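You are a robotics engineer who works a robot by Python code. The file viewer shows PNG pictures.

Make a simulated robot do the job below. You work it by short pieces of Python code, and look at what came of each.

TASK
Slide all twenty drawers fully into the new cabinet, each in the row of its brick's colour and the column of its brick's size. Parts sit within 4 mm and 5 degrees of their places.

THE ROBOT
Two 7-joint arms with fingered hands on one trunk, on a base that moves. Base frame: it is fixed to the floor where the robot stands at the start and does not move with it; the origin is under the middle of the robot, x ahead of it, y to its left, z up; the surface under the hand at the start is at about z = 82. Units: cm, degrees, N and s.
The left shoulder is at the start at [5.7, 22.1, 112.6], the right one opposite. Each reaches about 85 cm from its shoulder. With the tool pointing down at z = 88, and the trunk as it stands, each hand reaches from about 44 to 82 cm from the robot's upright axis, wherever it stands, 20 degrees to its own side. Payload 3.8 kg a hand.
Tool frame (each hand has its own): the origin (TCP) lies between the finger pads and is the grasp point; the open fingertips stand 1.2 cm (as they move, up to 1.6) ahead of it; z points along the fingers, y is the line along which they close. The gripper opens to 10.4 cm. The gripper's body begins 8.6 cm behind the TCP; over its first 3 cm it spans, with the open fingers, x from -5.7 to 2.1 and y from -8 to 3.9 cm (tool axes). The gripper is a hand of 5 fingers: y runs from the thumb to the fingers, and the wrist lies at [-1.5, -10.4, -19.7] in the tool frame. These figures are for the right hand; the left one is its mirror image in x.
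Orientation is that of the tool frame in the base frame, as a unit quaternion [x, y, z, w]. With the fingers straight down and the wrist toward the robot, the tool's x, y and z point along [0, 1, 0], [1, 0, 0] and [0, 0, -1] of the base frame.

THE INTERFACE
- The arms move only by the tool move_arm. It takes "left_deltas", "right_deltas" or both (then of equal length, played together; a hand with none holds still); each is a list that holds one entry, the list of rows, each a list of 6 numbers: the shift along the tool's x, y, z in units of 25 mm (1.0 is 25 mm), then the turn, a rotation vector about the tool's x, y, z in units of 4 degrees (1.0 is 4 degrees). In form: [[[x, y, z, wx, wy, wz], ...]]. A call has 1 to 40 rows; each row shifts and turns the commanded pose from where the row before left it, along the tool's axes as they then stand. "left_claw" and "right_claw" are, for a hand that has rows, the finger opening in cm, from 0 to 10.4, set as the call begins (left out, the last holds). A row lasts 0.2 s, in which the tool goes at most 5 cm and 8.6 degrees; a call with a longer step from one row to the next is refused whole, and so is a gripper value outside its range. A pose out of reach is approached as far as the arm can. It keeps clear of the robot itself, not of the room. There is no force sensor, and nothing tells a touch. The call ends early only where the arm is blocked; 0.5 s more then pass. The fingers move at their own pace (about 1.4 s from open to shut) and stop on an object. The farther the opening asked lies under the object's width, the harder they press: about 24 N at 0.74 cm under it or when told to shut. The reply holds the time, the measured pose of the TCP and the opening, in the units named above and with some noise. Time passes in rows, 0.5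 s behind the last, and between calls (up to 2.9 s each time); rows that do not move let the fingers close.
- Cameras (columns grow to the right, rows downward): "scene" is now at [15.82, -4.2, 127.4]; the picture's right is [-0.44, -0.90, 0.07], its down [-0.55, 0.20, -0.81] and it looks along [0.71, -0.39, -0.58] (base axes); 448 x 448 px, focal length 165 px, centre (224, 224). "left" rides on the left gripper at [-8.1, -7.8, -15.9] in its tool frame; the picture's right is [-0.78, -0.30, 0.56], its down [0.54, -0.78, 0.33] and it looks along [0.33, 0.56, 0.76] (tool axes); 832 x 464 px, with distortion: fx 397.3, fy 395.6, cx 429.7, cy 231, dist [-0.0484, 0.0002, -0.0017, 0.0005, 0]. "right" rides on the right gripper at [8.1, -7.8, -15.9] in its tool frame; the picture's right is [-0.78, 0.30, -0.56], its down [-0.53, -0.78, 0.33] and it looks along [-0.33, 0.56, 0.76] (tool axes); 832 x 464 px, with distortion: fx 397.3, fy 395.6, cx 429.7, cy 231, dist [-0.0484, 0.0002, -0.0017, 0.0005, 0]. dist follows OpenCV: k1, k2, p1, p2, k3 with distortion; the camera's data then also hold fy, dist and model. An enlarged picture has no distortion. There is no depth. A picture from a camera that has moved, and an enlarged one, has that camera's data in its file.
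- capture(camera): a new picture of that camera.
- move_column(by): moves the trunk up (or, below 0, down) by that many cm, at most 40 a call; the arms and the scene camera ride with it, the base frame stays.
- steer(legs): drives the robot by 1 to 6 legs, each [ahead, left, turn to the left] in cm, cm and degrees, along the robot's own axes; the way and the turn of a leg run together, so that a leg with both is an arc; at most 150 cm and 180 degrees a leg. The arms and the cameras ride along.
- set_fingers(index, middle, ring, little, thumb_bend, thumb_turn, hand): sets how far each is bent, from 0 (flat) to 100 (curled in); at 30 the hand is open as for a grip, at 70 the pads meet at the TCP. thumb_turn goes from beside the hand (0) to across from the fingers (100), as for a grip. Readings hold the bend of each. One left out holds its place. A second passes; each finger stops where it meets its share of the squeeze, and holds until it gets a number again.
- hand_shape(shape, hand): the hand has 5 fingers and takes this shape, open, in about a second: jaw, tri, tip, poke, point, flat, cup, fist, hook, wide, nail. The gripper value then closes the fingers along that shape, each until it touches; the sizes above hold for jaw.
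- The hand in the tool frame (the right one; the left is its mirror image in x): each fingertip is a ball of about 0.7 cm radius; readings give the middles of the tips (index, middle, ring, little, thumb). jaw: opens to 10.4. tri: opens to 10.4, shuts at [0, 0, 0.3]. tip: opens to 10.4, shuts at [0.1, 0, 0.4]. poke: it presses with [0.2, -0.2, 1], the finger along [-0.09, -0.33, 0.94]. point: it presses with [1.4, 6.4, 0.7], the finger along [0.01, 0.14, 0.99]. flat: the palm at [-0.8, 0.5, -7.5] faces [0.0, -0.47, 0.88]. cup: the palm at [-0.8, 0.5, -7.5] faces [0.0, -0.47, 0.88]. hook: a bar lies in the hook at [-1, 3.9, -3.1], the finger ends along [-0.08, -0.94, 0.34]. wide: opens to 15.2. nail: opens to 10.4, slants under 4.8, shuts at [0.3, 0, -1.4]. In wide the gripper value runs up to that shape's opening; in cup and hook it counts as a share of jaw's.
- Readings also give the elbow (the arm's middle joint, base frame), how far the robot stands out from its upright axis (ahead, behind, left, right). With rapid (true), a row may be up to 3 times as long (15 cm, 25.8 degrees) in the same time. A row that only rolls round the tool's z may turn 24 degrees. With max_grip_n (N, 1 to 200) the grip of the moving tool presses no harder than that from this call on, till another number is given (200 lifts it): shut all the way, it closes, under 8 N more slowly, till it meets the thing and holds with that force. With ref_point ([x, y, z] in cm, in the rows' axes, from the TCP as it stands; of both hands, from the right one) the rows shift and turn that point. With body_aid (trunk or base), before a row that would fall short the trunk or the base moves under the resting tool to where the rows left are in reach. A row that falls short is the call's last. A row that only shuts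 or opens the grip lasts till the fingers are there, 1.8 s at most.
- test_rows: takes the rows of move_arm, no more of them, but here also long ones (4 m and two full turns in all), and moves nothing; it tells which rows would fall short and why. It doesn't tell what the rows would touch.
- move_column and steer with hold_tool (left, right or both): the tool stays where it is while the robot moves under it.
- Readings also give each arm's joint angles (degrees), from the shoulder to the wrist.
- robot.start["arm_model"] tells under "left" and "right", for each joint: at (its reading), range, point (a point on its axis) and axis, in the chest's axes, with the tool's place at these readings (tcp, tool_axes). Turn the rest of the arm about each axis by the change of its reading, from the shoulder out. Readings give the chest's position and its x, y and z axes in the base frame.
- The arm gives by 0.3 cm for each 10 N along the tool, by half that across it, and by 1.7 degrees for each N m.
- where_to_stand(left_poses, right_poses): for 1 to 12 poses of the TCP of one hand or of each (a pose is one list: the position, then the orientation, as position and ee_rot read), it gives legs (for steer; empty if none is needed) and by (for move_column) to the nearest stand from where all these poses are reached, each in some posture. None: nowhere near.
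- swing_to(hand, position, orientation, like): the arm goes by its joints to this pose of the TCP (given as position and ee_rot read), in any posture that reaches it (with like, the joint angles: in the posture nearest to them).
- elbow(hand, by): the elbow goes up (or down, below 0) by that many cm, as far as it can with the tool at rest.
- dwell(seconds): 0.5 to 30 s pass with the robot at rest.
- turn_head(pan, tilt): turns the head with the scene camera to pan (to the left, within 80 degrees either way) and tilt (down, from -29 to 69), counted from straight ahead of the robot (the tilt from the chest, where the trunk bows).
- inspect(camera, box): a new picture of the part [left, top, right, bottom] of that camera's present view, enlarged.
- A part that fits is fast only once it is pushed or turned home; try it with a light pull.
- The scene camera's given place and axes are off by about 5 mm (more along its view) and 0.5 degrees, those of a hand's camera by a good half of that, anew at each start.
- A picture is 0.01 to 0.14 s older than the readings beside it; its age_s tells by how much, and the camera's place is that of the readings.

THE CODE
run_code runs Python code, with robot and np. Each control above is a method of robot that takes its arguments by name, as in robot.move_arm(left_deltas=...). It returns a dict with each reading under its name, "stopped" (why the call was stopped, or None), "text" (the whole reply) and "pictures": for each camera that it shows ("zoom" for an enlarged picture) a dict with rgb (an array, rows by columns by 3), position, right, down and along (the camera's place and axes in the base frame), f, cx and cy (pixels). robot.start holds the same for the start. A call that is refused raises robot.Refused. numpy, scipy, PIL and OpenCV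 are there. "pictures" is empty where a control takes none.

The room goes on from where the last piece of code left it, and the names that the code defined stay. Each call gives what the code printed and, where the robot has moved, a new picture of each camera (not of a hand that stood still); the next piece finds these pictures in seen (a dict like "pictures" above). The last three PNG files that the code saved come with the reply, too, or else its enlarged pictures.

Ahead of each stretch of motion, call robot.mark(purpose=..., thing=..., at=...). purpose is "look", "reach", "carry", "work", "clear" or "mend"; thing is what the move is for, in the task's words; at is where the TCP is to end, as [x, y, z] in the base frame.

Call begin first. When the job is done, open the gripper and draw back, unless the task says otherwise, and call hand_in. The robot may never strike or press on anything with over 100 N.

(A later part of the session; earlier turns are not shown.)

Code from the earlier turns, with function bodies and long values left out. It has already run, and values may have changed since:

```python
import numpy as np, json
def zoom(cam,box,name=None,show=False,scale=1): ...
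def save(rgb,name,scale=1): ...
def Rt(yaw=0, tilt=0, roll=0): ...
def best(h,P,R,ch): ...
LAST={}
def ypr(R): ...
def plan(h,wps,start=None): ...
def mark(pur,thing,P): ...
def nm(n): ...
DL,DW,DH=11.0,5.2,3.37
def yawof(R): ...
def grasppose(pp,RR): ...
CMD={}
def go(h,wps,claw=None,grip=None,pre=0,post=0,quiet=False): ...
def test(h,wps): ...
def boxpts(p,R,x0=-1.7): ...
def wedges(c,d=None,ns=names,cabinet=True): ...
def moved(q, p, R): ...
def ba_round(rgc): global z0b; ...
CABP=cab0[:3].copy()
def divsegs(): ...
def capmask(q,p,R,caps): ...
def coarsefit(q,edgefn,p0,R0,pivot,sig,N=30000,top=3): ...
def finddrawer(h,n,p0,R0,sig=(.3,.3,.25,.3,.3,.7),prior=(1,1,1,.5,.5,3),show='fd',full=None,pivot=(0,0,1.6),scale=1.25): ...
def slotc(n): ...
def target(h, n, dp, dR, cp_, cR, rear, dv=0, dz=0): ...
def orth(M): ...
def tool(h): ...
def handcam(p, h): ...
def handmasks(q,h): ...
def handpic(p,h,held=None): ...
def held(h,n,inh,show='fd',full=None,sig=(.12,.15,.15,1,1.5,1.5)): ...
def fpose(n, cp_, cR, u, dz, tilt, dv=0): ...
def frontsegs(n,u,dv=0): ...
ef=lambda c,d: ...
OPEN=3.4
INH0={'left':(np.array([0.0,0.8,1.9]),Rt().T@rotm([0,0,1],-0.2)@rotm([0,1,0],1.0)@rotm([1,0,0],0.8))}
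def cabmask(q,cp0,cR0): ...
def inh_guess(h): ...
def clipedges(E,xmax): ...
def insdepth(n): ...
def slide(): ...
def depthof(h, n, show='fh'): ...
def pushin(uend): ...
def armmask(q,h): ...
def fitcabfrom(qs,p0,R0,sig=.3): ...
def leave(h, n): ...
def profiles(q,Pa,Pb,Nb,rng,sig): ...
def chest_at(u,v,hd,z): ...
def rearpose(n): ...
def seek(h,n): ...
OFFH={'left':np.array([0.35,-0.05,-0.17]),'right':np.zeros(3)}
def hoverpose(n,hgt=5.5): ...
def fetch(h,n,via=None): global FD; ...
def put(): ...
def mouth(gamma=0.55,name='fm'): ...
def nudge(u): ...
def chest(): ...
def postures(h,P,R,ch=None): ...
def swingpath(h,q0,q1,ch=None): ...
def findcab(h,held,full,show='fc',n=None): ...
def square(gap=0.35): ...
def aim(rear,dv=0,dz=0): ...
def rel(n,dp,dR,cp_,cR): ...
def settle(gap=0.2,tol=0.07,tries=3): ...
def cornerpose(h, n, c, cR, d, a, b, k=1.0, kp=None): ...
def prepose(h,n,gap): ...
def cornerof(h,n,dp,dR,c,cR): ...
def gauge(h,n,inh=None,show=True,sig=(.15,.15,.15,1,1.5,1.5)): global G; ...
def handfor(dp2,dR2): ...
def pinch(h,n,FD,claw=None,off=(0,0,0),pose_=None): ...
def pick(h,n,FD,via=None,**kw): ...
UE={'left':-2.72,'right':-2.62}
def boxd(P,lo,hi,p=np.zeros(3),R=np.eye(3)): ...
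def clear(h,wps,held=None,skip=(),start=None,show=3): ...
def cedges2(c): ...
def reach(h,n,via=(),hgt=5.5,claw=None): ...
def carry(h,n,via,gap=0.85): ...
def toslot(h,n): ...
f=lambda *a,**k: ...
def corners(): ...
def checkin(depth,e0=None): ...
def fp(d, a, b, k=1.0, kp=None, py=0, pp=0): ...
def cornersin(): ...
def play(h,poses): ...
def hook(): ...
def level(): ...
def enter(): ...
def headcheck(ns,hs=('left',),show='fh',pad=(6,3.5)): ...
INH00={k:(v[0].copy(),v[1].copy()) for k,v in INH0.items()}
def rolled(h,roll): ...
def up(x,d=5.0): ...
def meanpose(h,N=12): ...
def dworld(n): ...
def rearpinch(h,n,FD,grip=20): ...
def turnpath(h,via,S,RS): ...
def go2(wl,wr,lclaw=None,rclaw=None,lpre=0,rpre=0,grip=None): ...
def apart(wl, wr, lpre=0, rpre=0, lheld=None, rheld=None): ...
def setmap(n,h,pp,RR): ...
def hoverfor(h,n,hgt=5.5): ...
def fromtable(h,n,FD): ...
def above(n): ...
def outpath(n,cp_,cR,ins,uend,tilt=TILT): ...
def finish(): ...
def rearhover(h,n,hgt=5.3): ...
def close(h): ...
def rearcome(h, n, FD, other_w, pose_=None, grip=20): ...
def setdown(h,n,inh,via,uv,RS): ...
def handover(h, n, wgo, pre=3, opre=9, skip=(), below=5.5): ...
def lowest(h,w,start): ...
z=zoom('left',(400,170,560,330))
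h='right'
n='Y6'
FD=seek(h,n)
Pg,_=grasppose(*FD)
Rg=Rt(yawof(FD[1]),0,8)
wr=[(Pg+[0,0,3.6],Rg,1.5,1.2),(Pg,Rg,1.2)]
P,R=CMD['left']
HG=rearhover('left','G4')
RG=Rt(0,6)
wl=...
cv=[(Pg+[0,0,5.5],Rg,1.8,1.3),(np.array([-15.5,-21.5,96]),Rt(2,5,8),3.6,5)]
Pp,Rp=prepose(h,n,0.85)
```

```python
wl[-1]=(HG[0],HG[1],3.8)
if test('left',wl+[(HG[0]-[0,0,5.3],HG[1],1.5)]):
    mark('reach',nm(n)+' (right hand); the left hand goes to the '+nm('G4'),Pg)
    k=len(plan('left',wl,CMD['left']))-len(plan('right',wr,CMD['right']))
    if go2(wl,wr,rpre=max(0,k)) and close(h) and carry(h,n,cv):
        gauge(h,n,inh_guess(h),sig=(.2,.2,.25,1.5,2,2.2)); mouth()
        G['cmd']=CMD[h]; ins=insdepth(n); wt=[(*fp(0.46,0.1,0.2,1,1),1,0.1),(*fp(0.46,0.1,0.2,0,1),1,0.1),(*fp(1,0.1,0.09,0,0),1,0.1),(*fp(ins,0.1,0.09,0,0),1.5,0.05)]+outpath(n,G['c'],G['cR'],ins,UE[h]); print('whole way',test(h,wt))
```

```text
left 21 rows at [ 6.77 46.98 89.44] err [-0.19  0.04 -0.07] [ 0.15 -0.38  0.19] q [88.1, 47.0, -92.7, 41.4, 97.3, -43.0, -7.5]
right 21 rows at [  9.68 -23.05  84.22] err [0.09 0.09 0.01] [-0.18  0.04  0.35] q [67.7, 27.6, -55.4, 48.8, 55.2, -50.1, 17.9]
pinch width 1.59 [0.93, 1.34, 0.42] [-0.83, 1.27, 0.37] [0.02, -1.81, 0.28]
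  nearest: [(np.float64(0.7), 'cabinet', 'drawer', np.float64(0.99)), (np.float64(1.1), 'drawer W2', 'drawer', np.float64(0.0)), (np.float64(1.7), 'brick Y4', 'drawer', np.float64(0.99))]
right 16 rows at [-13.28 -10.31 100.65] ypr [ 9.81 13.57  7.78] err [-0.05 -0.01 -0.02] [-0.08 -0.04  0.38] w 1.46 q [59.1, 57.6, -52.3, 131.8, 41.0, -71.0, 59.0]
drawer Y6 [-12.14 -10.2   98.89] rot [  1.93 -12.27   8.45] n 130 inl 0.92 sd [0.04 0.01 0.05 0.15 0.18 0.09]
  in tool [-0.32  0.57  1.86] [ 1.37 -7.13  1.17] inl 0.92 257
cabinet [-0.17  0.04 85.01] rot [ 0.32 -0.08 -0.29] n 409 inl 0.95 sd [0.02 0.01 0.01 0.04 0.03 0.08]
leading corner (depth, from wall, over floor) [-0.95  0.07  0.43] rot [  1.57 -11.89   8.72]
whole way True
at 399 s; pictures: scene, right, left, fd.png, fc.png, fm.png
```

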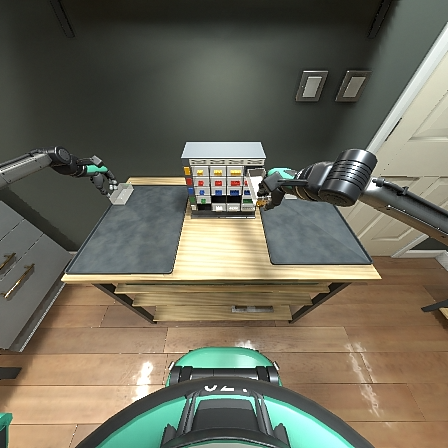

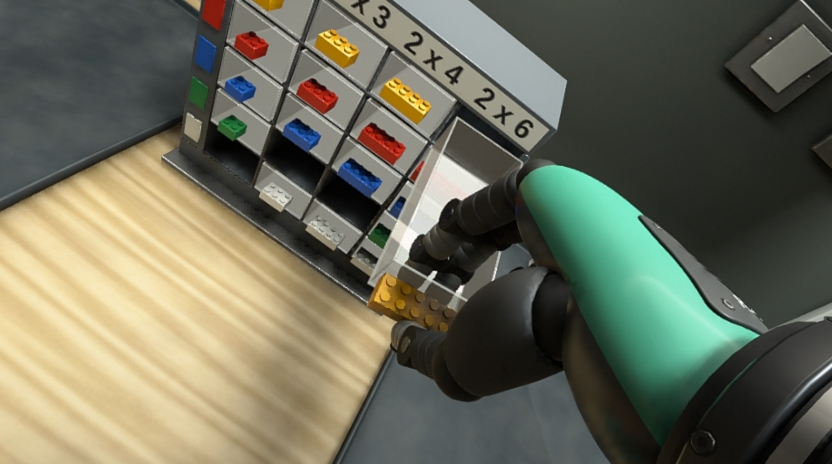

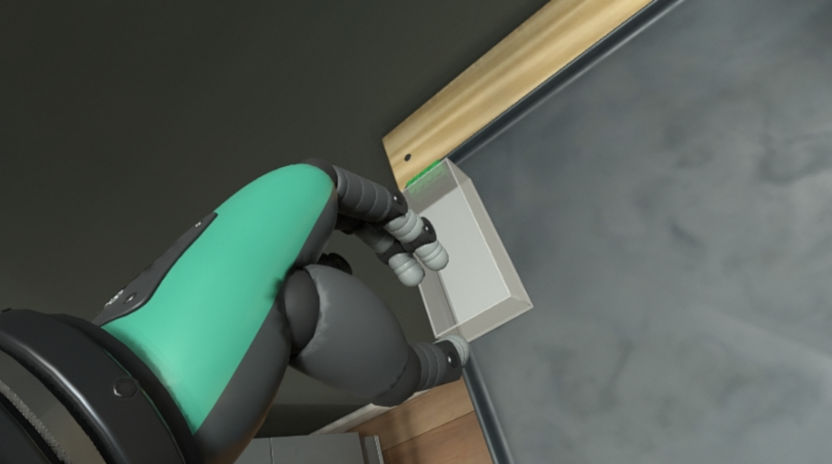

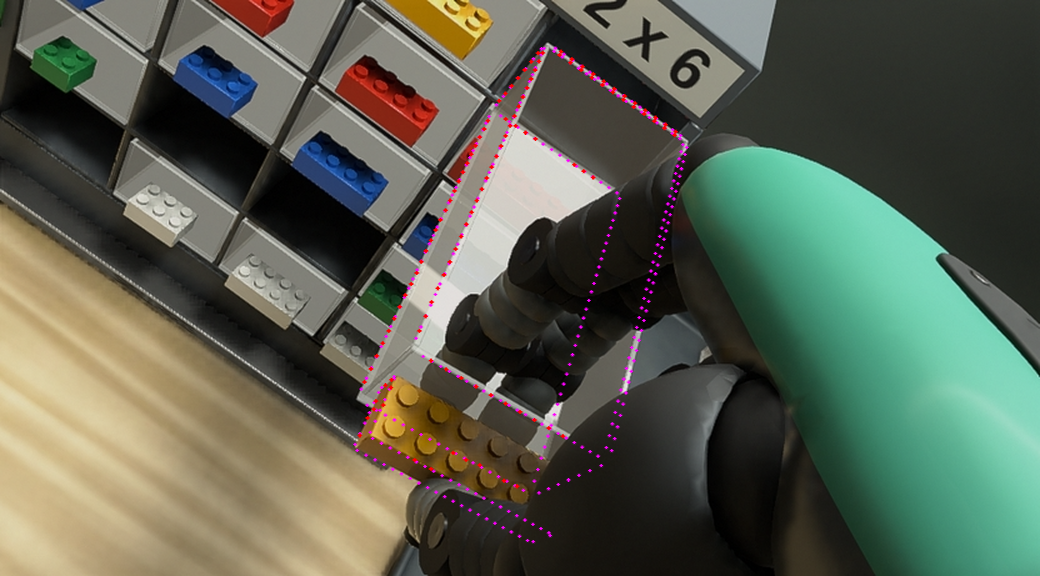

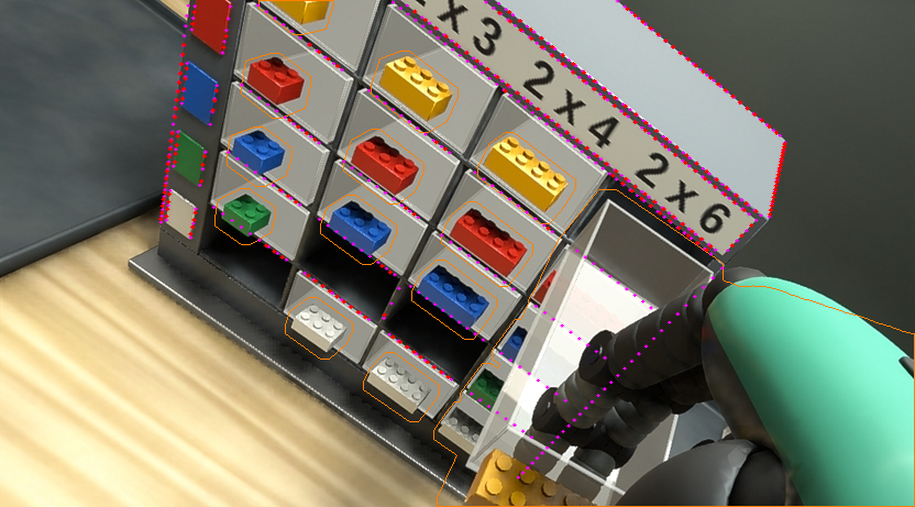

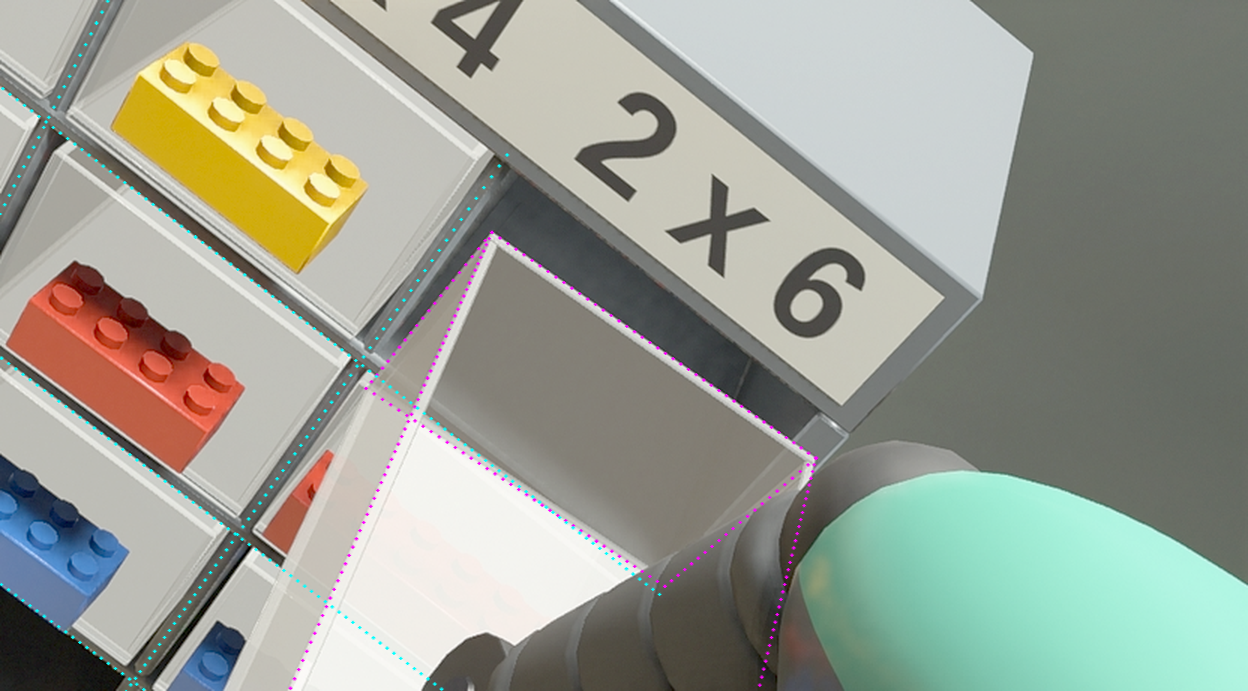

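```python
u=put(); print(u); INH0['right']=INH00['right']
z=zoom('right',(330,150,490,310)); save((255*(z['rgb']/255.)**0.7).astype(np.uint8),'fz',1.3)
```

```text
drawer Y6 [-10.45  -8.59  98.83] rot [  0.42 -12.56   0.22] n 131 inl 0.92 sd [0.03 0.01 0.04 0.14 0.15 0.09]
  in tool [-0.35  0.65  1.95] [ 0.01 -6.75 -0.34] inl 0.95 261
cabinet [-0.1   0.04 85.11] rot [ 0.4  -0.3  -0.05] n 343 inl 0.94 sd [0.02 0.02 0.01 0.04 0.03 0.1 ]
leading corner (depth, from wall, over floor) [0.49 0.16 0.31] rot [  0.03 -12.23   0.31]
  corners {(2.6, 0): [0.46, 2.66, -1.37], (2.6, 3.37): [-0.25, 2.65, 1.92], (-2.6, 0): [0.49, -2.54, -1.37], (-2.6, 3.37): [-0.23, -2.55, 1.92]}
cabinet [-0.21 -0.   85.1 ] rot [ 0.31 -0.02 -0.32] n 322 inl 0.95 sd [0.02 0.01 0.01 0.05 0.03 0.07]
entered: reading err [-0.02  0.04  0.03] (before None ) inl 0.96
against slot: rear [ 1.08 -0.06 -0.1 ] front [-9.92 -0.02 -0.13] rot [-0.27 -0.18 -0.23]
right 5 rows at [ -6.64  -8.41 102.93] ypr [-0.18  0.11  7.03] err [-0.04  0.09  0.03] [-0.12  0.18  0.21] w 1.3 q [71.8, 37.2, -53.6, 107.1, 47.8, -89.0, 56.7]
right 17 rows at [ -4.89  -8.56 101.47] ypr [-0.47 40.98  0.62] err [-0.05  0.04  0.07] [0.16 0.04 0.26] w 3.3 q [62.2, 45.6, -70.0, 123.1, -7.5, -73.9, 78.4]
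cabinet (head) [-0.47  0.12 84.78] [ 0.03 -0.14  0.08] inl 0.96 296
  Y6 front at u=0.04 (edge 16.0) 
0.04
at 410 s; pictures: scene, right, fe.png, fh.png, fz.png
```

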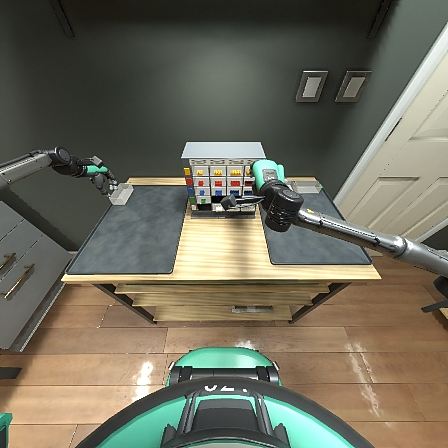

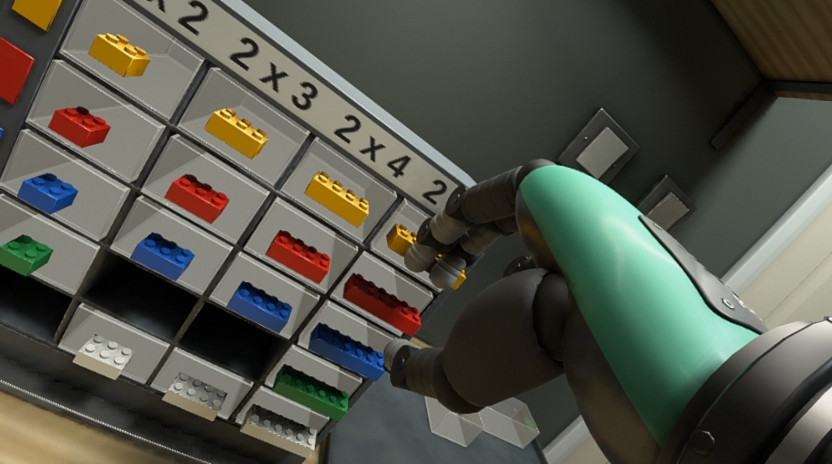

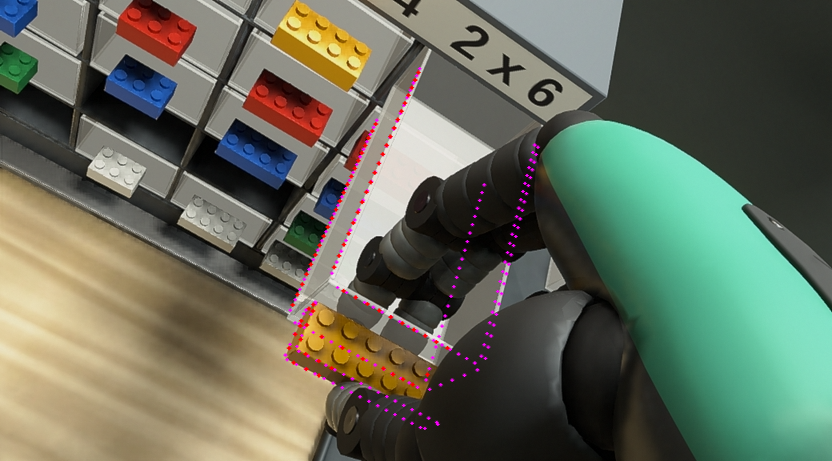

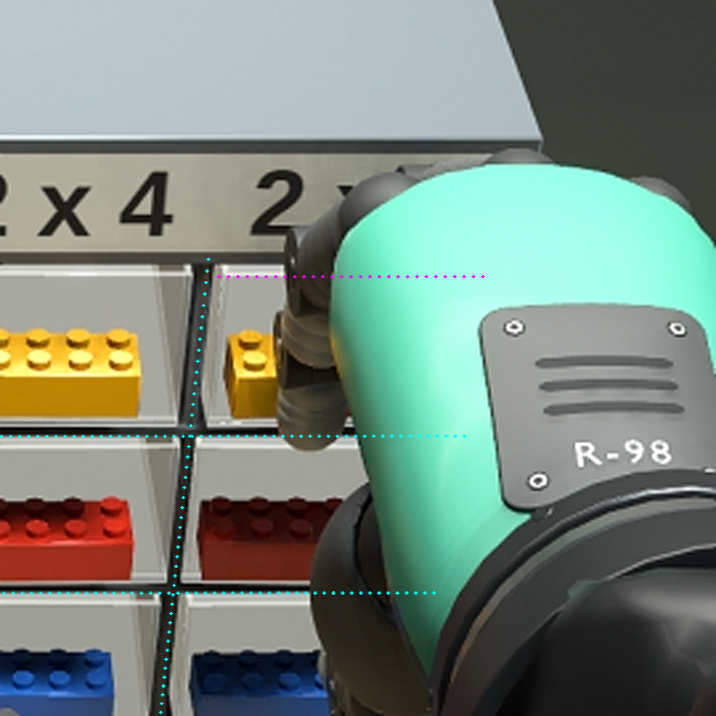

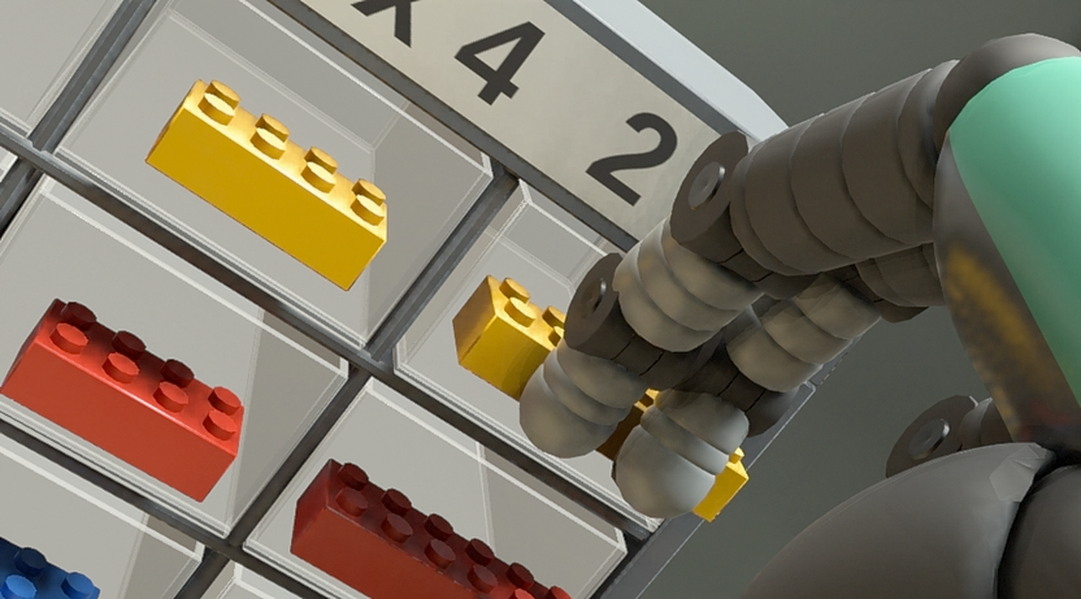

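```python
h='left'; n='G4'; FD=seek(h,n); P,R=CMD['right']
wr=[(np.array([-11.,P[1]-0.5,P[2]-0.5]),Rt(5,32),2.6,4),(np.array([-15.,-16.5,91.5]),Rt(78),3.4)]
if FD is not None and clear('right',wr)>0.4:
    inh=rearcome(h,n,FD,wr,grip=16)
    if inh:
        r=setdown(h,n,inh,[(np.array([-13.,27,90.2]),Rt(-38),3.6,9)],(-15,7),Rt(-90))
```

```text
drawer G4 [17.89 46.92 82.25] rot [ -0.09   0.14 179.85] n 140 inl 0.92 sd [0.01 0.01 0.02 0.13 0.11 0.08]
   against the map [ 0.35 -0.11  0.07] 359.7
  nearest: [(np.float64(0.8), 'brick Y6', 'mtip', np.float64(0.0)), (np.float64(1.8), 'cabinet', 'mdip', np.float64(0.0)), (np.float64(2.9), 'brick Y4', 'itip', np.float64(0.0))]
left 15 rows at [ 6.91 46.92 84.22] err [-0.05 -0.03 -0.17] [ 0.22 -0.29 -0.07] q [82.6, 42.4, -92.4, 33.5, 103.0, -38.5, -14.4]
right 15 rows at [-15.   -16.44  91.5 ] err [0.   0.06 0.  ] [ 0.01 -0.11  0.2 ] q [76.1, 63.0, -76.6, 104.2, 105.6, -59.6, -45.6]
pinch width 0.01 [-0.84, 0.56, 0.44] [0.73, 0.66, 0.39] [-0.12, -0.89, 0.32]
  nearest: [(np.float64(4.1), 'cabinet', 'drawer', np.float64(0.65)), (np.float64(4.2), 'brick G2', 'drawer', np.float64(0.71)), (np.float64(5.2), 'brick B2', 'drawer', np.float64(0.71))]
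left 23 rows at [-15.28   6.98  83.87] ypr [-90.14  -0.27   0.18] err [-0.28 -0.02 -0.32] [ 0.27 -0.18 -0.14] w 0.01 q [83.2, 43.7, -96.3, 94.8, 107.5, -48.5, -50.9]
drawer G4 [-13.67  -3.76  82.22] rot [ 0.01  1.18 97.85] n 89 inl 0.87 sd [0.03 0.04 0.07 0.19 0.16 0.1 ]
[[-1.03, 0.71, 0.41], [1.03, 0.33, 0.37], [2.68, -0.42, -6.48], [3.67, -0.62, -6.99], [-0.12, -0.89, 0.32]] (np.float64(-14.016232639431152), np.float64(-3.7063300619636523), np.float64(97.86007347799561))
at 420 s; pictures: scene, right, left, fs.png, fd.png
```

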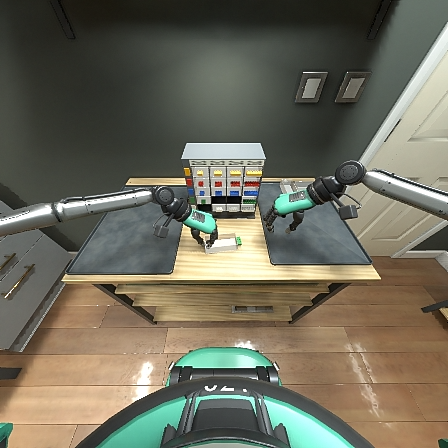

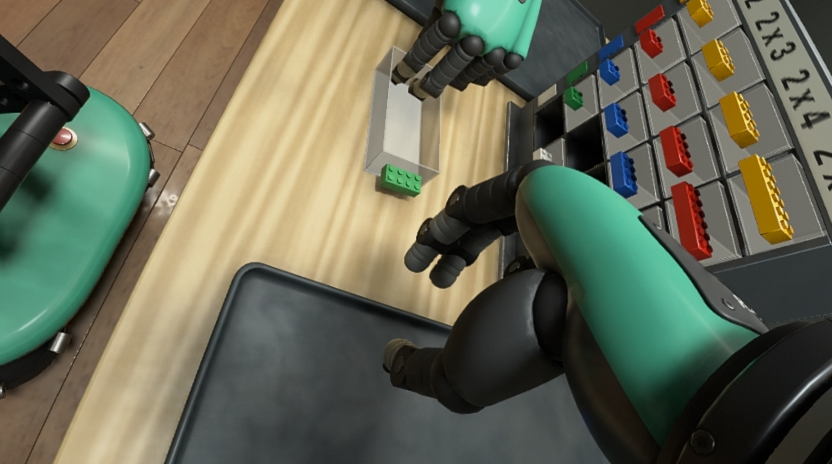

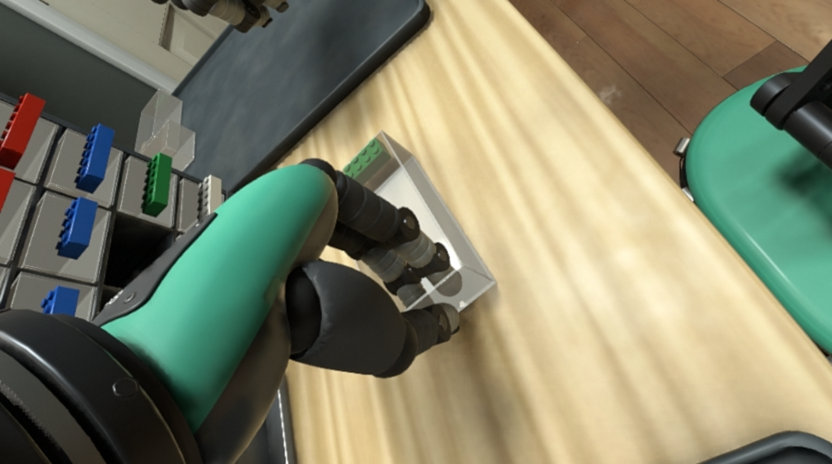

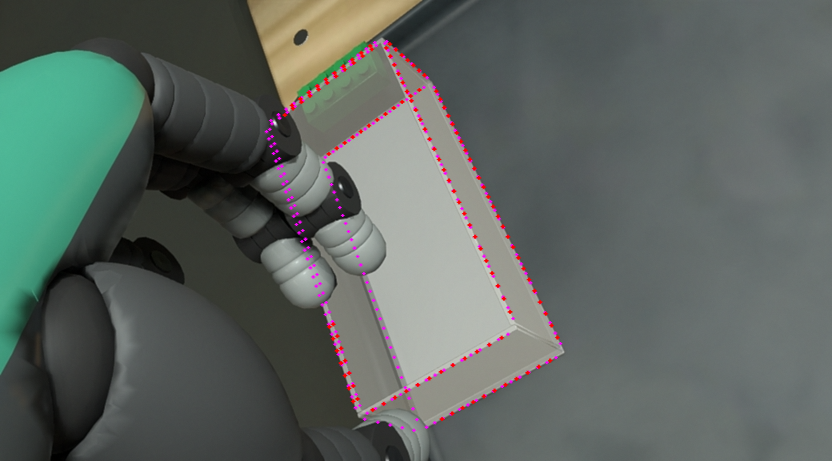

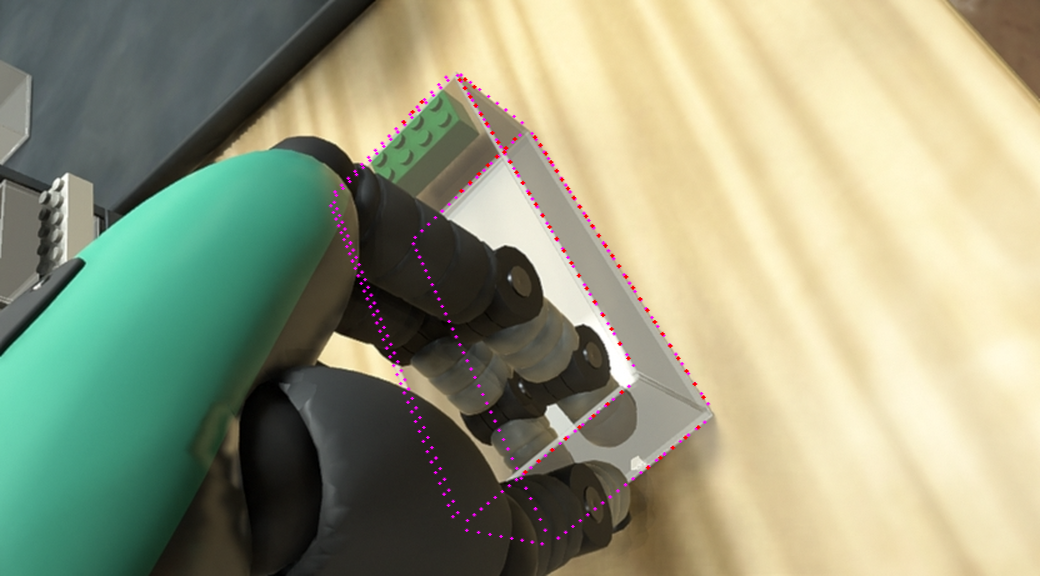

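```python
FD=handover('left','G4',[(np.array([-15.,23,91.5]),Rt(-85),3.2)],opre=8,below=0.1)
if FD is not None:
    h='right'; n='G4'
    if fromtable(h,n,FD): mouth()
```

```text
nearest: [(np.float64(7.1), 'brick R2', 'k2', np.float64(0.39)), (np.float64(7.3), 'brick B3', 'k2', np.float64(0.04)), (np.float64(7.3), 'brick R3', 'k2', np.float64(0.19))]
  nearest: [(np.float64(3.6), 'brick Y6', 'wrist', np.float64(0.98)), (np.float64(4.6), 'brick R6', 'wrist', np.float64(0.98)), (np.float64(4.8), 'cabinet', 'wrist', np.float64(0.81))]
  hands apart 11.6
left 16 rows at [-15.04  23.01  91.3 ] err [-0.04  0.01 -0.2 ] [ 0.41 -0.26 -0.26] q [87.1, 66.8, -89.9, 99.3, 117.2, -61.9, -62.6]
right 16 rows at [-13.77  -4.41  89.52] err [0.02 0.   0.04] [0.   0.   0.12] q [77.5, 39.1, -79.0, 89.8, 105.3, -65.7, -55.6]
drawer G4 [-14.06  -3.48  81.88] rot [ 0.38 -0.09 97.22] n 154 inl 0.92 sd [0.01 0.02 0.04 0.12 0.13 0.09]
   against the map [-0.05  0.22 -0.04]
  nearest: [(np.float64(0.9), 'cabinet', 'drawer', np.float64(0.99)), (np.float64(1.0), 'brick G6', 'drawer', np.float64(0.98)), (np.float64(1.3), 'brick B4', 'drawer', np.float64(0.99))]
pinch: err [ 0.03 -0.02 -0.12] width 1.46 [0.8, 1.39, 0.41] [-0.93, 1.29, 0.33] [0.0, -1.41, 0.34]
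  nearest: [(np.float64(0.9), 'cabinet', 'drawer', np.float64(0.99)), (np.float64(1.0), 'brick G6', 'drawer', np.float64(0.98)), (np.float64(1.3), 'brick B4', 'drawer', np.float64(0.99))]
right 16 rows at [-13.18  -4.47  89.02] ypr [ 9.63 13.4  -0.17] err [-0.01  0.08  0.  ] [-0.06  0.14  0.21] w 1.44 q [63.6, 44.3, -78.9, 123.1, 16.6, -73.5, 72.5]
drawer G4 [-12.05  -4.42  87.41] rot [  0.62 -12.03  10.88] n 129 inl 0.88 sd [0.04 0.01 0.04 0.14 0.14 0.1 ]
  in tool [-0.05  0.71  1.82] [ 1.56 -0.07 -1.53] inl 0.91 252
cabinet [-0.17 -0.09 85.04] rot [ 0.43 -0.37 -0.22] n 147 inl 0.86 sd [0.02 0.02 0.01 0.04 0.2  0.17]
leading corner (depth, from wall, over floor) [-0.79  0.74  0.54] rot [  0.23 -11.58  11.12]
at 432 s; pictures: scene, right, left, fd.png, fc.png, fm.png
```

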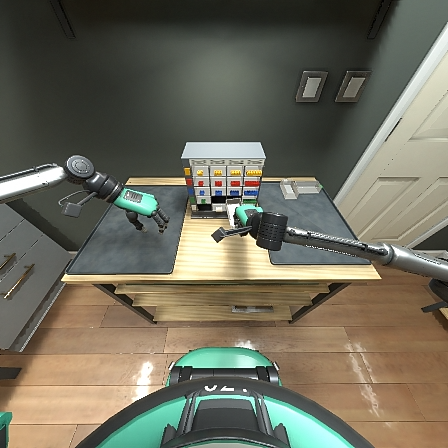

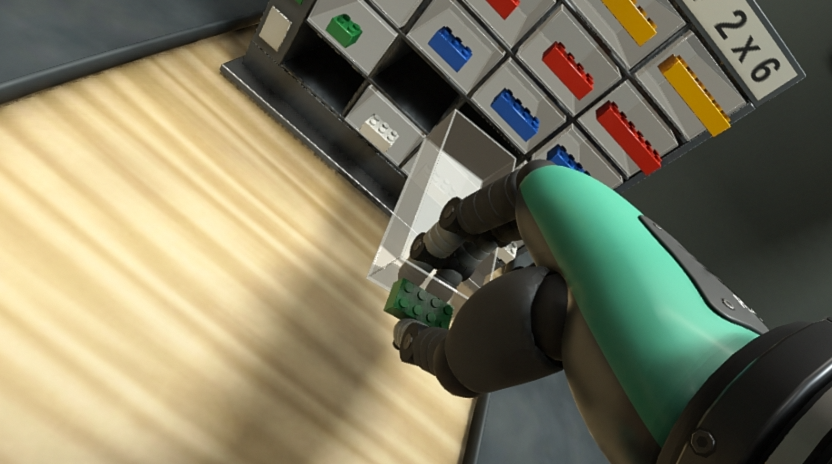

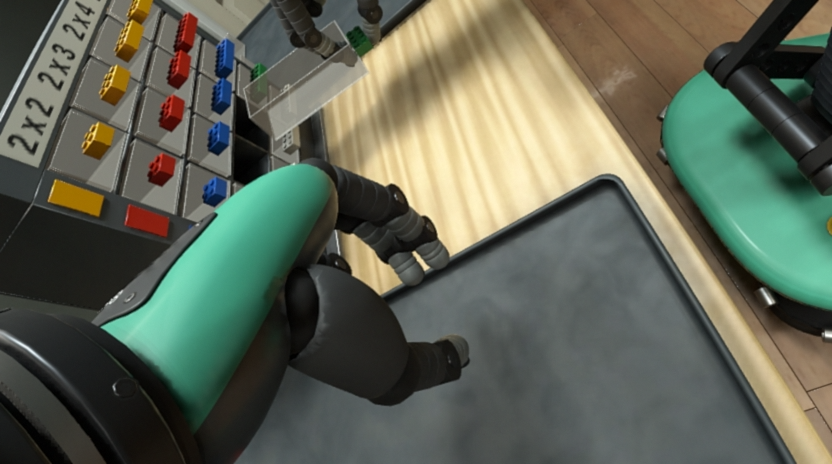

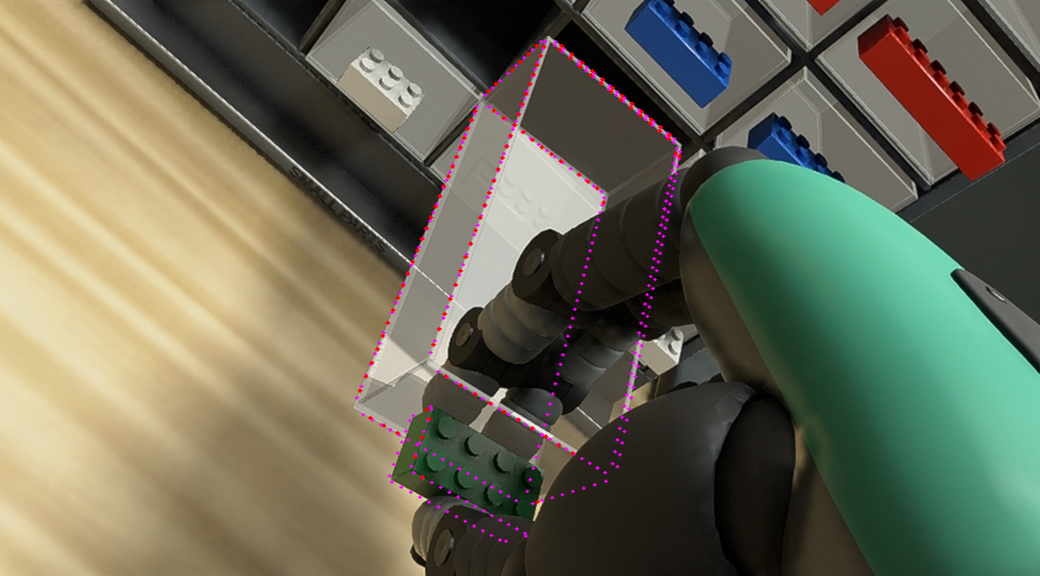

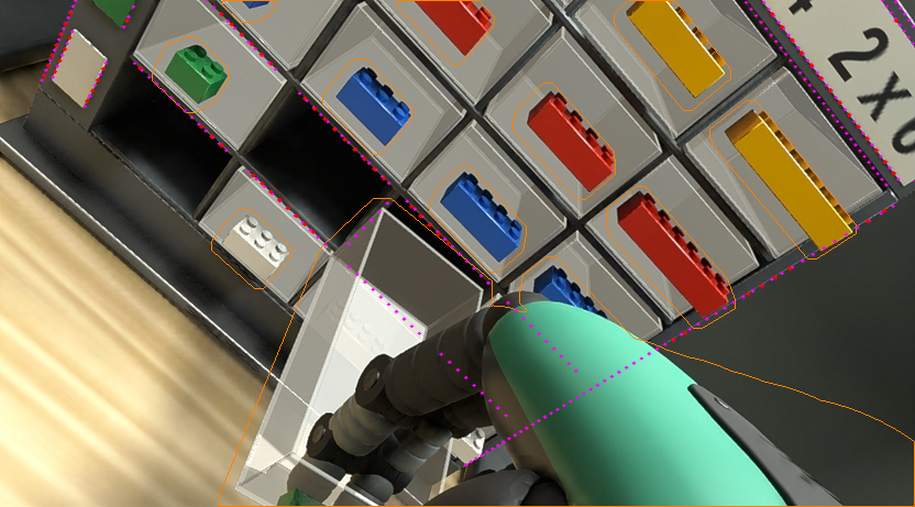

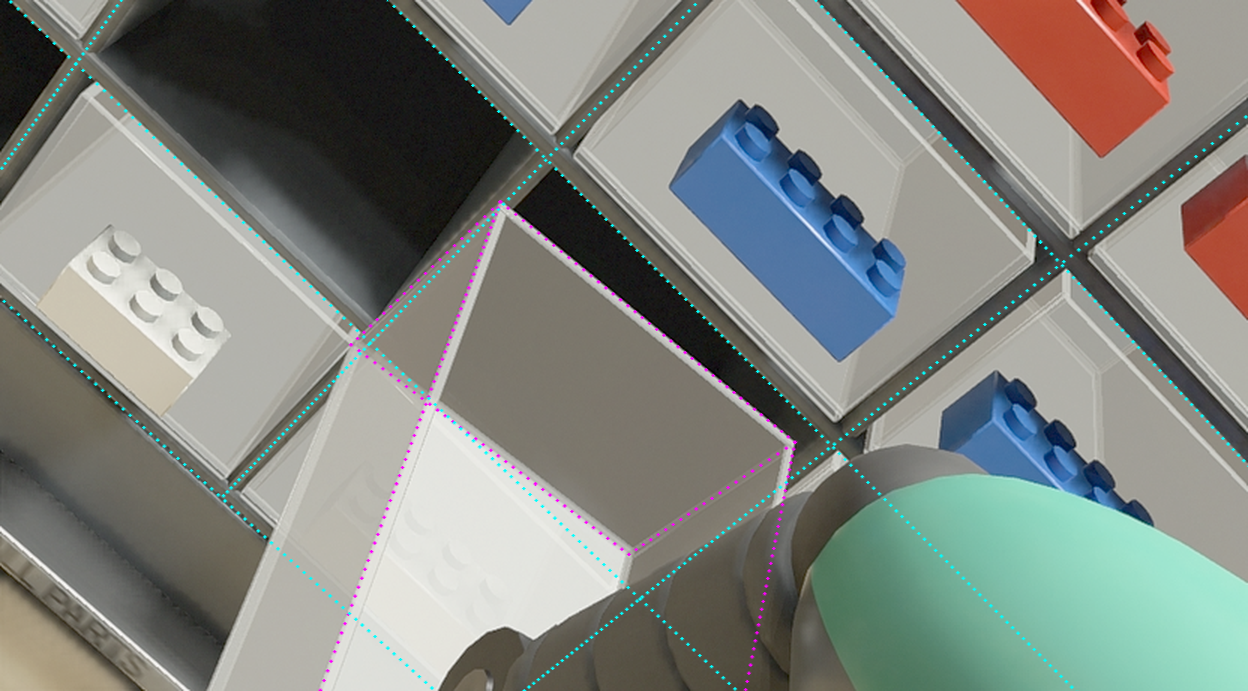

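```python
u=put(); print(u)
```

```text
drawer G4 [-10.51  -2.94  87.22] rot [  0.78 -11.54  -0.25] n 130 inl 0.91 sd [0.03 0.02 0.04 0.14 0.14 0.09]
  in tool [-0.03  0.72  1.84] [ 1.42  0.49 -2.37] inl 0.93 254
cabinet [-0.22 -0.03 85.08] rot [ 0.22 -0.31 -0.03] n 123 inl 0.88 sd [0.02 0.02 0.01 0.06 0.18 0.18]
leading corner (depth, from wall, over floor) [ 0.51 -0.01  0.15] rot [  0.56 -11.22  -0.21]
  corners {(2.6, 0): [0.52, 2.49, -1.49], (2.6, 3.37): [-0.13, 2.46, 1.82], (-2.6, 0): [0.51, -2.71, -1.54], (-2.6, 3.37): [-0.15, -2.74, 1.77]}
cabinet [-0.23 -0.04 84.96] rot [ 0.25 -0.18  0.2 ] n 179 inl 0.91 sd [0.01 0.02 0.01 0.07 0.13 0.15]
entered: reading err [-0.04  0.15 -0.05] (before None ) inl 0.85
against slot: rear [ 0.97 -0.1   0.04] front [-10.03   0.06   0.06] rot [-0.21  0.1  -0.81]
right 4 rows at [-8.2  -2.75 91.02] ypr [-2.37  1.69 -0.15] err [-0.01  0.07 -0.05] [0.08 0.04 0.04] w 1.53 q [68.4, 29.4, -71.3, 104.4, 31.0, -86.1, 69.4]
right 18 rows at [-4.73 -2.93 89.08] ypr [ 0.2  46.23  0.35] err [-0.13 -0.01 -0.11] [-0.01 -0.05  0.25] w 3.48 q [60.3, 33.5, -89.6, 105.8, -30.2, -73.8, 98.6]
cabinet (head) [-0.46  0.11 84.79] [ 0.05 -0.21  0.11] inl 0.96 369
  G4 front at u=0.04 (edge 20.9) 
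0.04
at 443 s; pictures: scene, right, fe.png, fh.png
```

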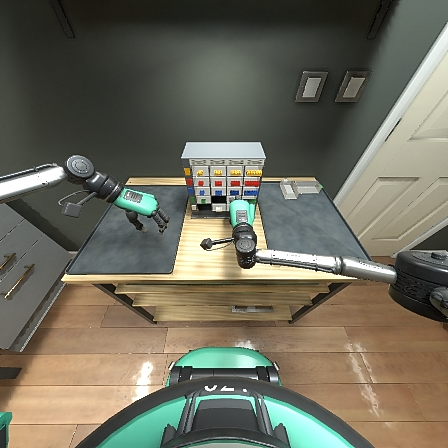

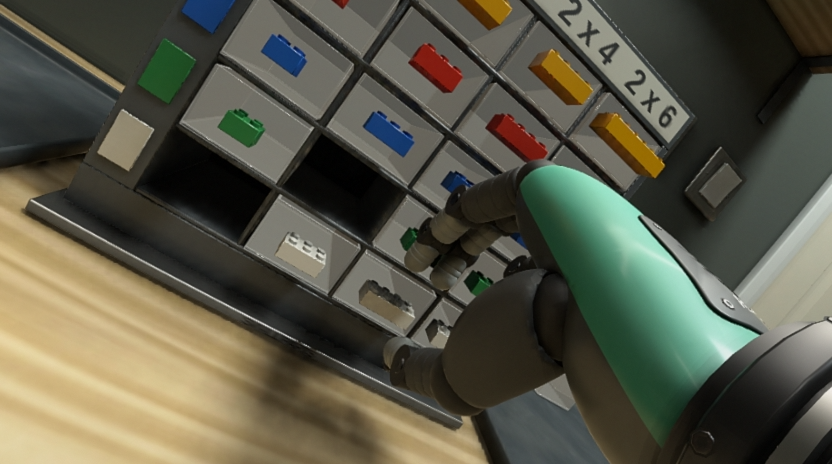

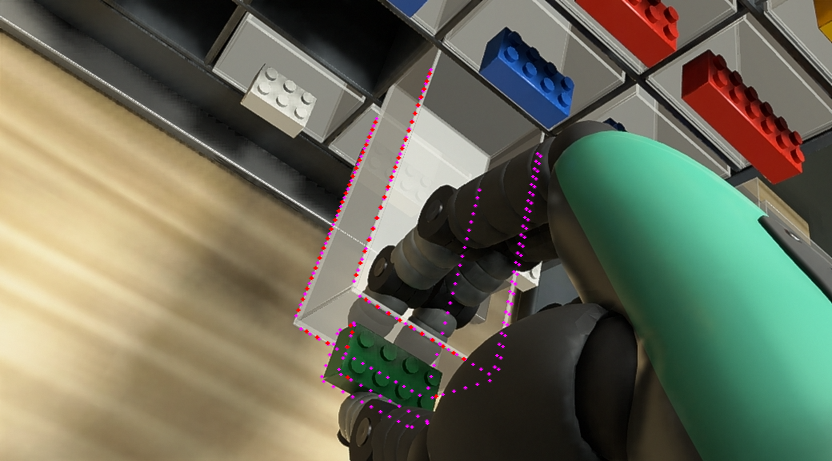

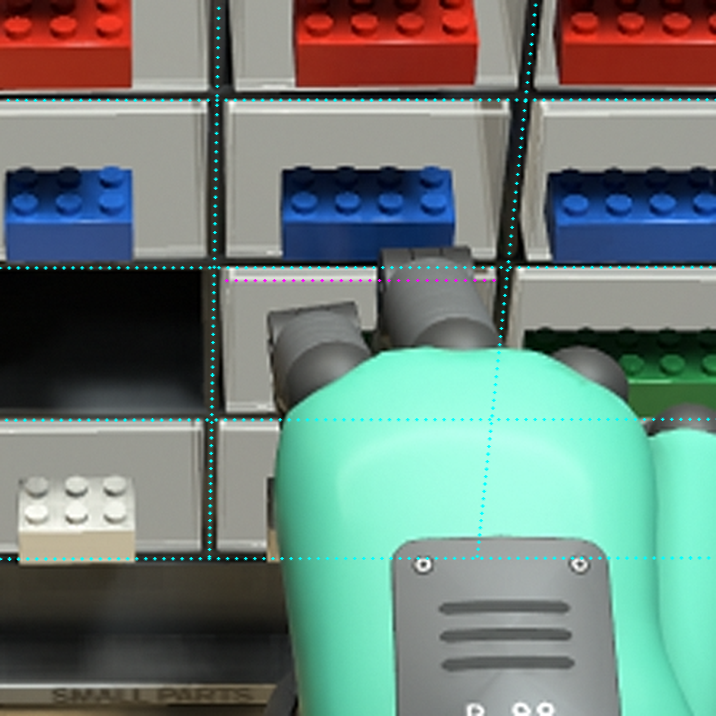

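```python
h='right'; n='W2'; P,R=CMD[h]; HW=rearhover(h,n)
w=[(P+[-3.0,0,0.1],R,1.8,1.5),(np.array([-12.,-12,90.5]),Rt(0,22),3.6,6),(np.array([-7.,-28,90.5]),Rt(0,3),4.0,8),(*HW,3.5)]
if clear(h,w+[(HW[0]-[0,0,5.3],HW[1],1.5)],skip=(n,))>0.3 and test(h,w+[(HW[0]-[0,0,5.3],HW[1],1.5)]):
    mark('reach',nm(n)+' (rear wall)',HW[0]-[0,0,5.3])
    if go(h,w):
        FD=seek(h,n)
        if FD is not None:
            inh=rearcome(h,n,FD,None,grip=16)
            if inh: r=setdown(h,n,inh,[(np.array([-2.,-28.5,90.2]),Rt(3),3.4,6),(np.array([-16.,-21,90.2]),Rt(42),3.6,7)],(-15,-1),Rt(88))
```

```text
nearest: [(np.float64(0.7), 'brick B4', 'mdip', np.float64(0.0)), (np.float64(0.7), 'brick G4', 'mtip', np.float64(0.0)), (np.float64(1.7), 'drawer G3', 'mdip', np.float64(0.99))]
right 16 rows at [ 10.47 -29.79  89.7 ] ypr [ 0.36 -0.25  0.04] err [ 0.04 -0.16 -0.11] [0.04 0.25 0.09] w 3.61 q [81.9, 34.0, -75.5, 47.4, 68.0, -50.6, 15.1]
drawer W2 [ 21.34 -29.63  82.49] rot [ -0.33  -0.11 180.  ] n 138 inl 0.99 sd [0.01 0.01 0.02 0.11 0.11 0.08]
   against the map [0.1  0.02 0.31] 359.7
right 6 rows at [ 10.43 -29.62  84.37] ypr [-0.05 -0.    0.  ] err [ 0.03  0.02 -0.23] [ 0.    0.   -0.05] w 3.61 q [78.2, 30.8, -77.5, 41.5, 68.9, -44.2, 14.0]
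pinch width 0.3 [0.92, 0.51, 0.37] [-0.9, 0.64, 0.27] [-0.06, -1.04, 0.18]
  nearest: [(np.float64(0.8), 'drawer G3', 'drawer', np.float64(0.0)), (np.float64(3.9), 'brick G6', 'drawer', np.float64(0.6)), (np.float64(3.9), 'brick W6', 'drawer', np.float64(0.6))]
right 24 rows at [-14.97  -1.    84.4 ] ypr [87.99  0.22  0.05] err [0.03 0.   0.  ] [ 0.23  0.04 -0.01] w 0.15 q [72.9, 37.5, -82.3, 93.4, 94.9, -54.2, -41.5]
drawer W2 [-15.05   9.6   82.16] rot [  0.34  -1.66 -89.12] n 105 inl 0.96 sd [0.02 0.03 0.05 0.16 0.15 0.11]
[[0.82, 0.56, 0.36], [-0.9, 0.64, 0.27], [-2.49, -0.44, -6.64], [-3.64, -0.63, -7.09], [-0.09, -0.89, 0.17]] (np.float64(-15.17585209376454), np.float64(9.53421347569614), np.float64(-89.13318366269837))
at 456 s; pictures: scene, right, fs.png, fd.png
```

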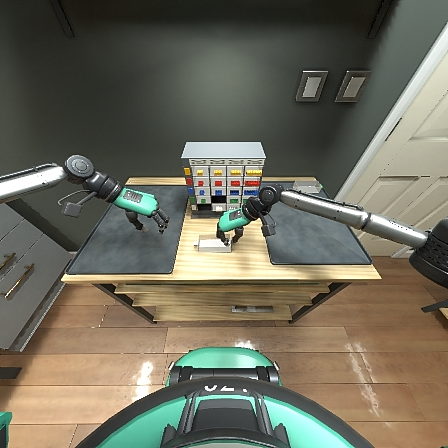

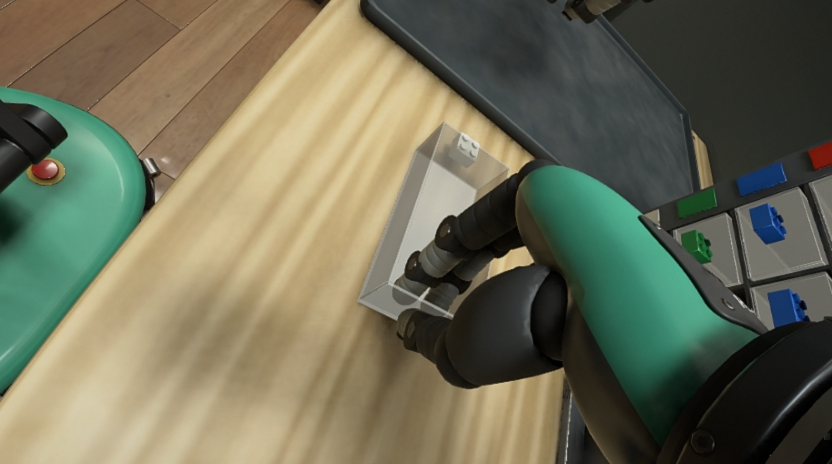

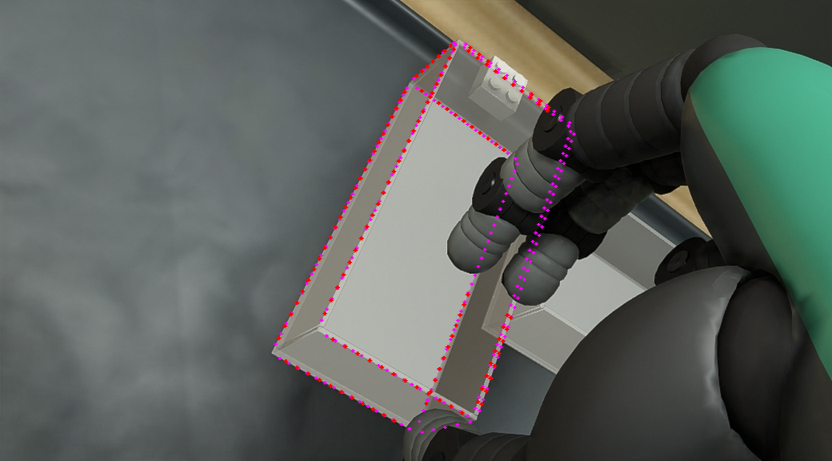

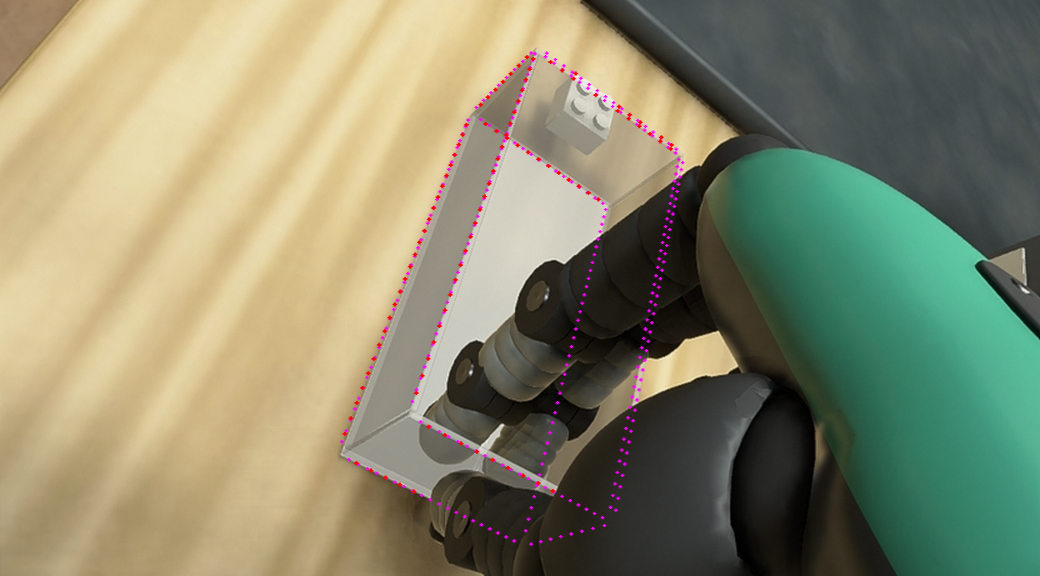

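```python
def sidepose(p,Rd,tilt=17): return p+Rd@[6.3,DW/2-0.07,2.3],Rt(yawof(Rd)-90,tilt)
PS,RS=sidepose(*dworld('G3')); print(PS,ypr(RS)); HS=PS+OFFH['right']+[0,0,5.3]
print(best('right',PS,RS,chest()))
P,R=CMD['right']
wgo=[(np.array([-12.,-20,91]),Rt(45,3),4.0,8),(np.array([2.,-35,90.5]),Rt(5,13),3.8,8),(HS,RS,3.0)]
wt=[(P+[0,0,5.2],R,1.6,1.3)]+wgo+[(HS-[0,0,5.4],RS,1.5)]
if test('right',wt):
    OPEN_=OPEN; OPEN=2.5
    try: FD=handover('right','W2',wgo,opre=8,skip=('G3',),below=5.3)
    finally: OPEN=OPEN_
    if FD is not None:
        h='left'; n='W2'
        if fromtable(h,n,FD): mouth()
```

```text
[ 14.54 -37.79  84.48] [ 0.58 17.    0.  ]
(np.float64(23.366976537587988), array([ 65.3 ,  19.  ,  -6.69,  25.37,  37.63, -34.2 , -27.61]), array([ 30.38, -31.28,  -8.88]))
  nearest: [(np.float64(5.4), 'brick R6', 'k2', np.float64(0.24)), (np.float64(5.8), 'brick B6', 'mpip', np.float64(0.33)), (np.float64(6.0), 'brick Y6', 'wrist', np.float64(0.0))]
  nearest: [(np.float64(7.0), 'brick B2', 'k2', np.float64(0.81)), (np.float64(7.0), 'brick G2', 'k2', np.float64(0.98)), (np.float64(7.0), 'brick R2', 'k2', np.float64(0.64))]
  hands apart 12.3
left 24 rows at [-15.01  10.2   88.78] err [-0.17 -0.07 -0.39] [ 0.13 -0.09  0.16] q [88.9, 50.2, -95.3, 99.3, 111.5, -53.1, -50.7]
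right 24 rows at [ 14.65 -37.72  89.85] err [-0.02  0.01 -0.06] [0.39 0.31 0.12] q [78.0, 36.1, -71.5, 37.1, 78.1, -28.9, -3.1]
drawer W2 [-14.86   9.35  82.06] rot [ -0.52  -0.16 -88.84] n 142 inl 0.96 sd [0.02 0.02 0.04 0.11 0.13 0.1 ]
   against the map [ 0.31 -0.19  0.14]
  nearest: [(np.float64(0.8), 'cabinet', 'drawer', np.float64(0.99)), (np.float64(1.4), 'brick G2', 'drawer', np.float64(0.99)), (np.float64(2.1), 'brick W3', 'drawer', np.float64(0.97))]
pinch: err [-0.11  0.15 -0.19] width 1.28 [-0.86, 1.39, 0.41] [0.94, 1.26, 0.3] [-0.03, -1.51, 0.26]
  nearest: [(np.float64(0.8), 'cabinet', 'drawer', np.float64(0.99)), (np.float64(1.4), 'brick G2', 'drawer', np.float64(0.99)), (np.float64(2.1), 'brick W3', 'drawer', np.float64(0.97))]
left 14 rows at [-13.35  10.43  84.66] ypr [-9.37 12.45 -0.69] err [-0.17  0.07 -0.26] [ 0.34 -0.06 -0.26] w 1.26 q [71.0, 52.3, -93.2, 122.1, 14.5, -62.3, 81.4]
drawer W2 [-11.96  10.22  83.15] rot [ -0.87 -10.58  -7.95] n 131 inl 0.92 sd [0.03 0.01 0.03 0.14 0.12 0.09]
  in tool [0.09 0.81 1.98] [ 1.85  1.13 -1.11] inl 0.94 261
cabinet [ 0.42  0.09 85.1 ] rot [-0.44 -0.17  0.34] n 141 inl 0.96 sd [0.08 0.03 0.03 0.1  0.21 0.21]
leading corner (depth, from wall, over floor) [-1.26  0.01 -0.12] rot [ -0.47 -10.36  -8.29]
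at 468 s; pictures: scene, right, left, fd.png, fc.png, fm.png
```

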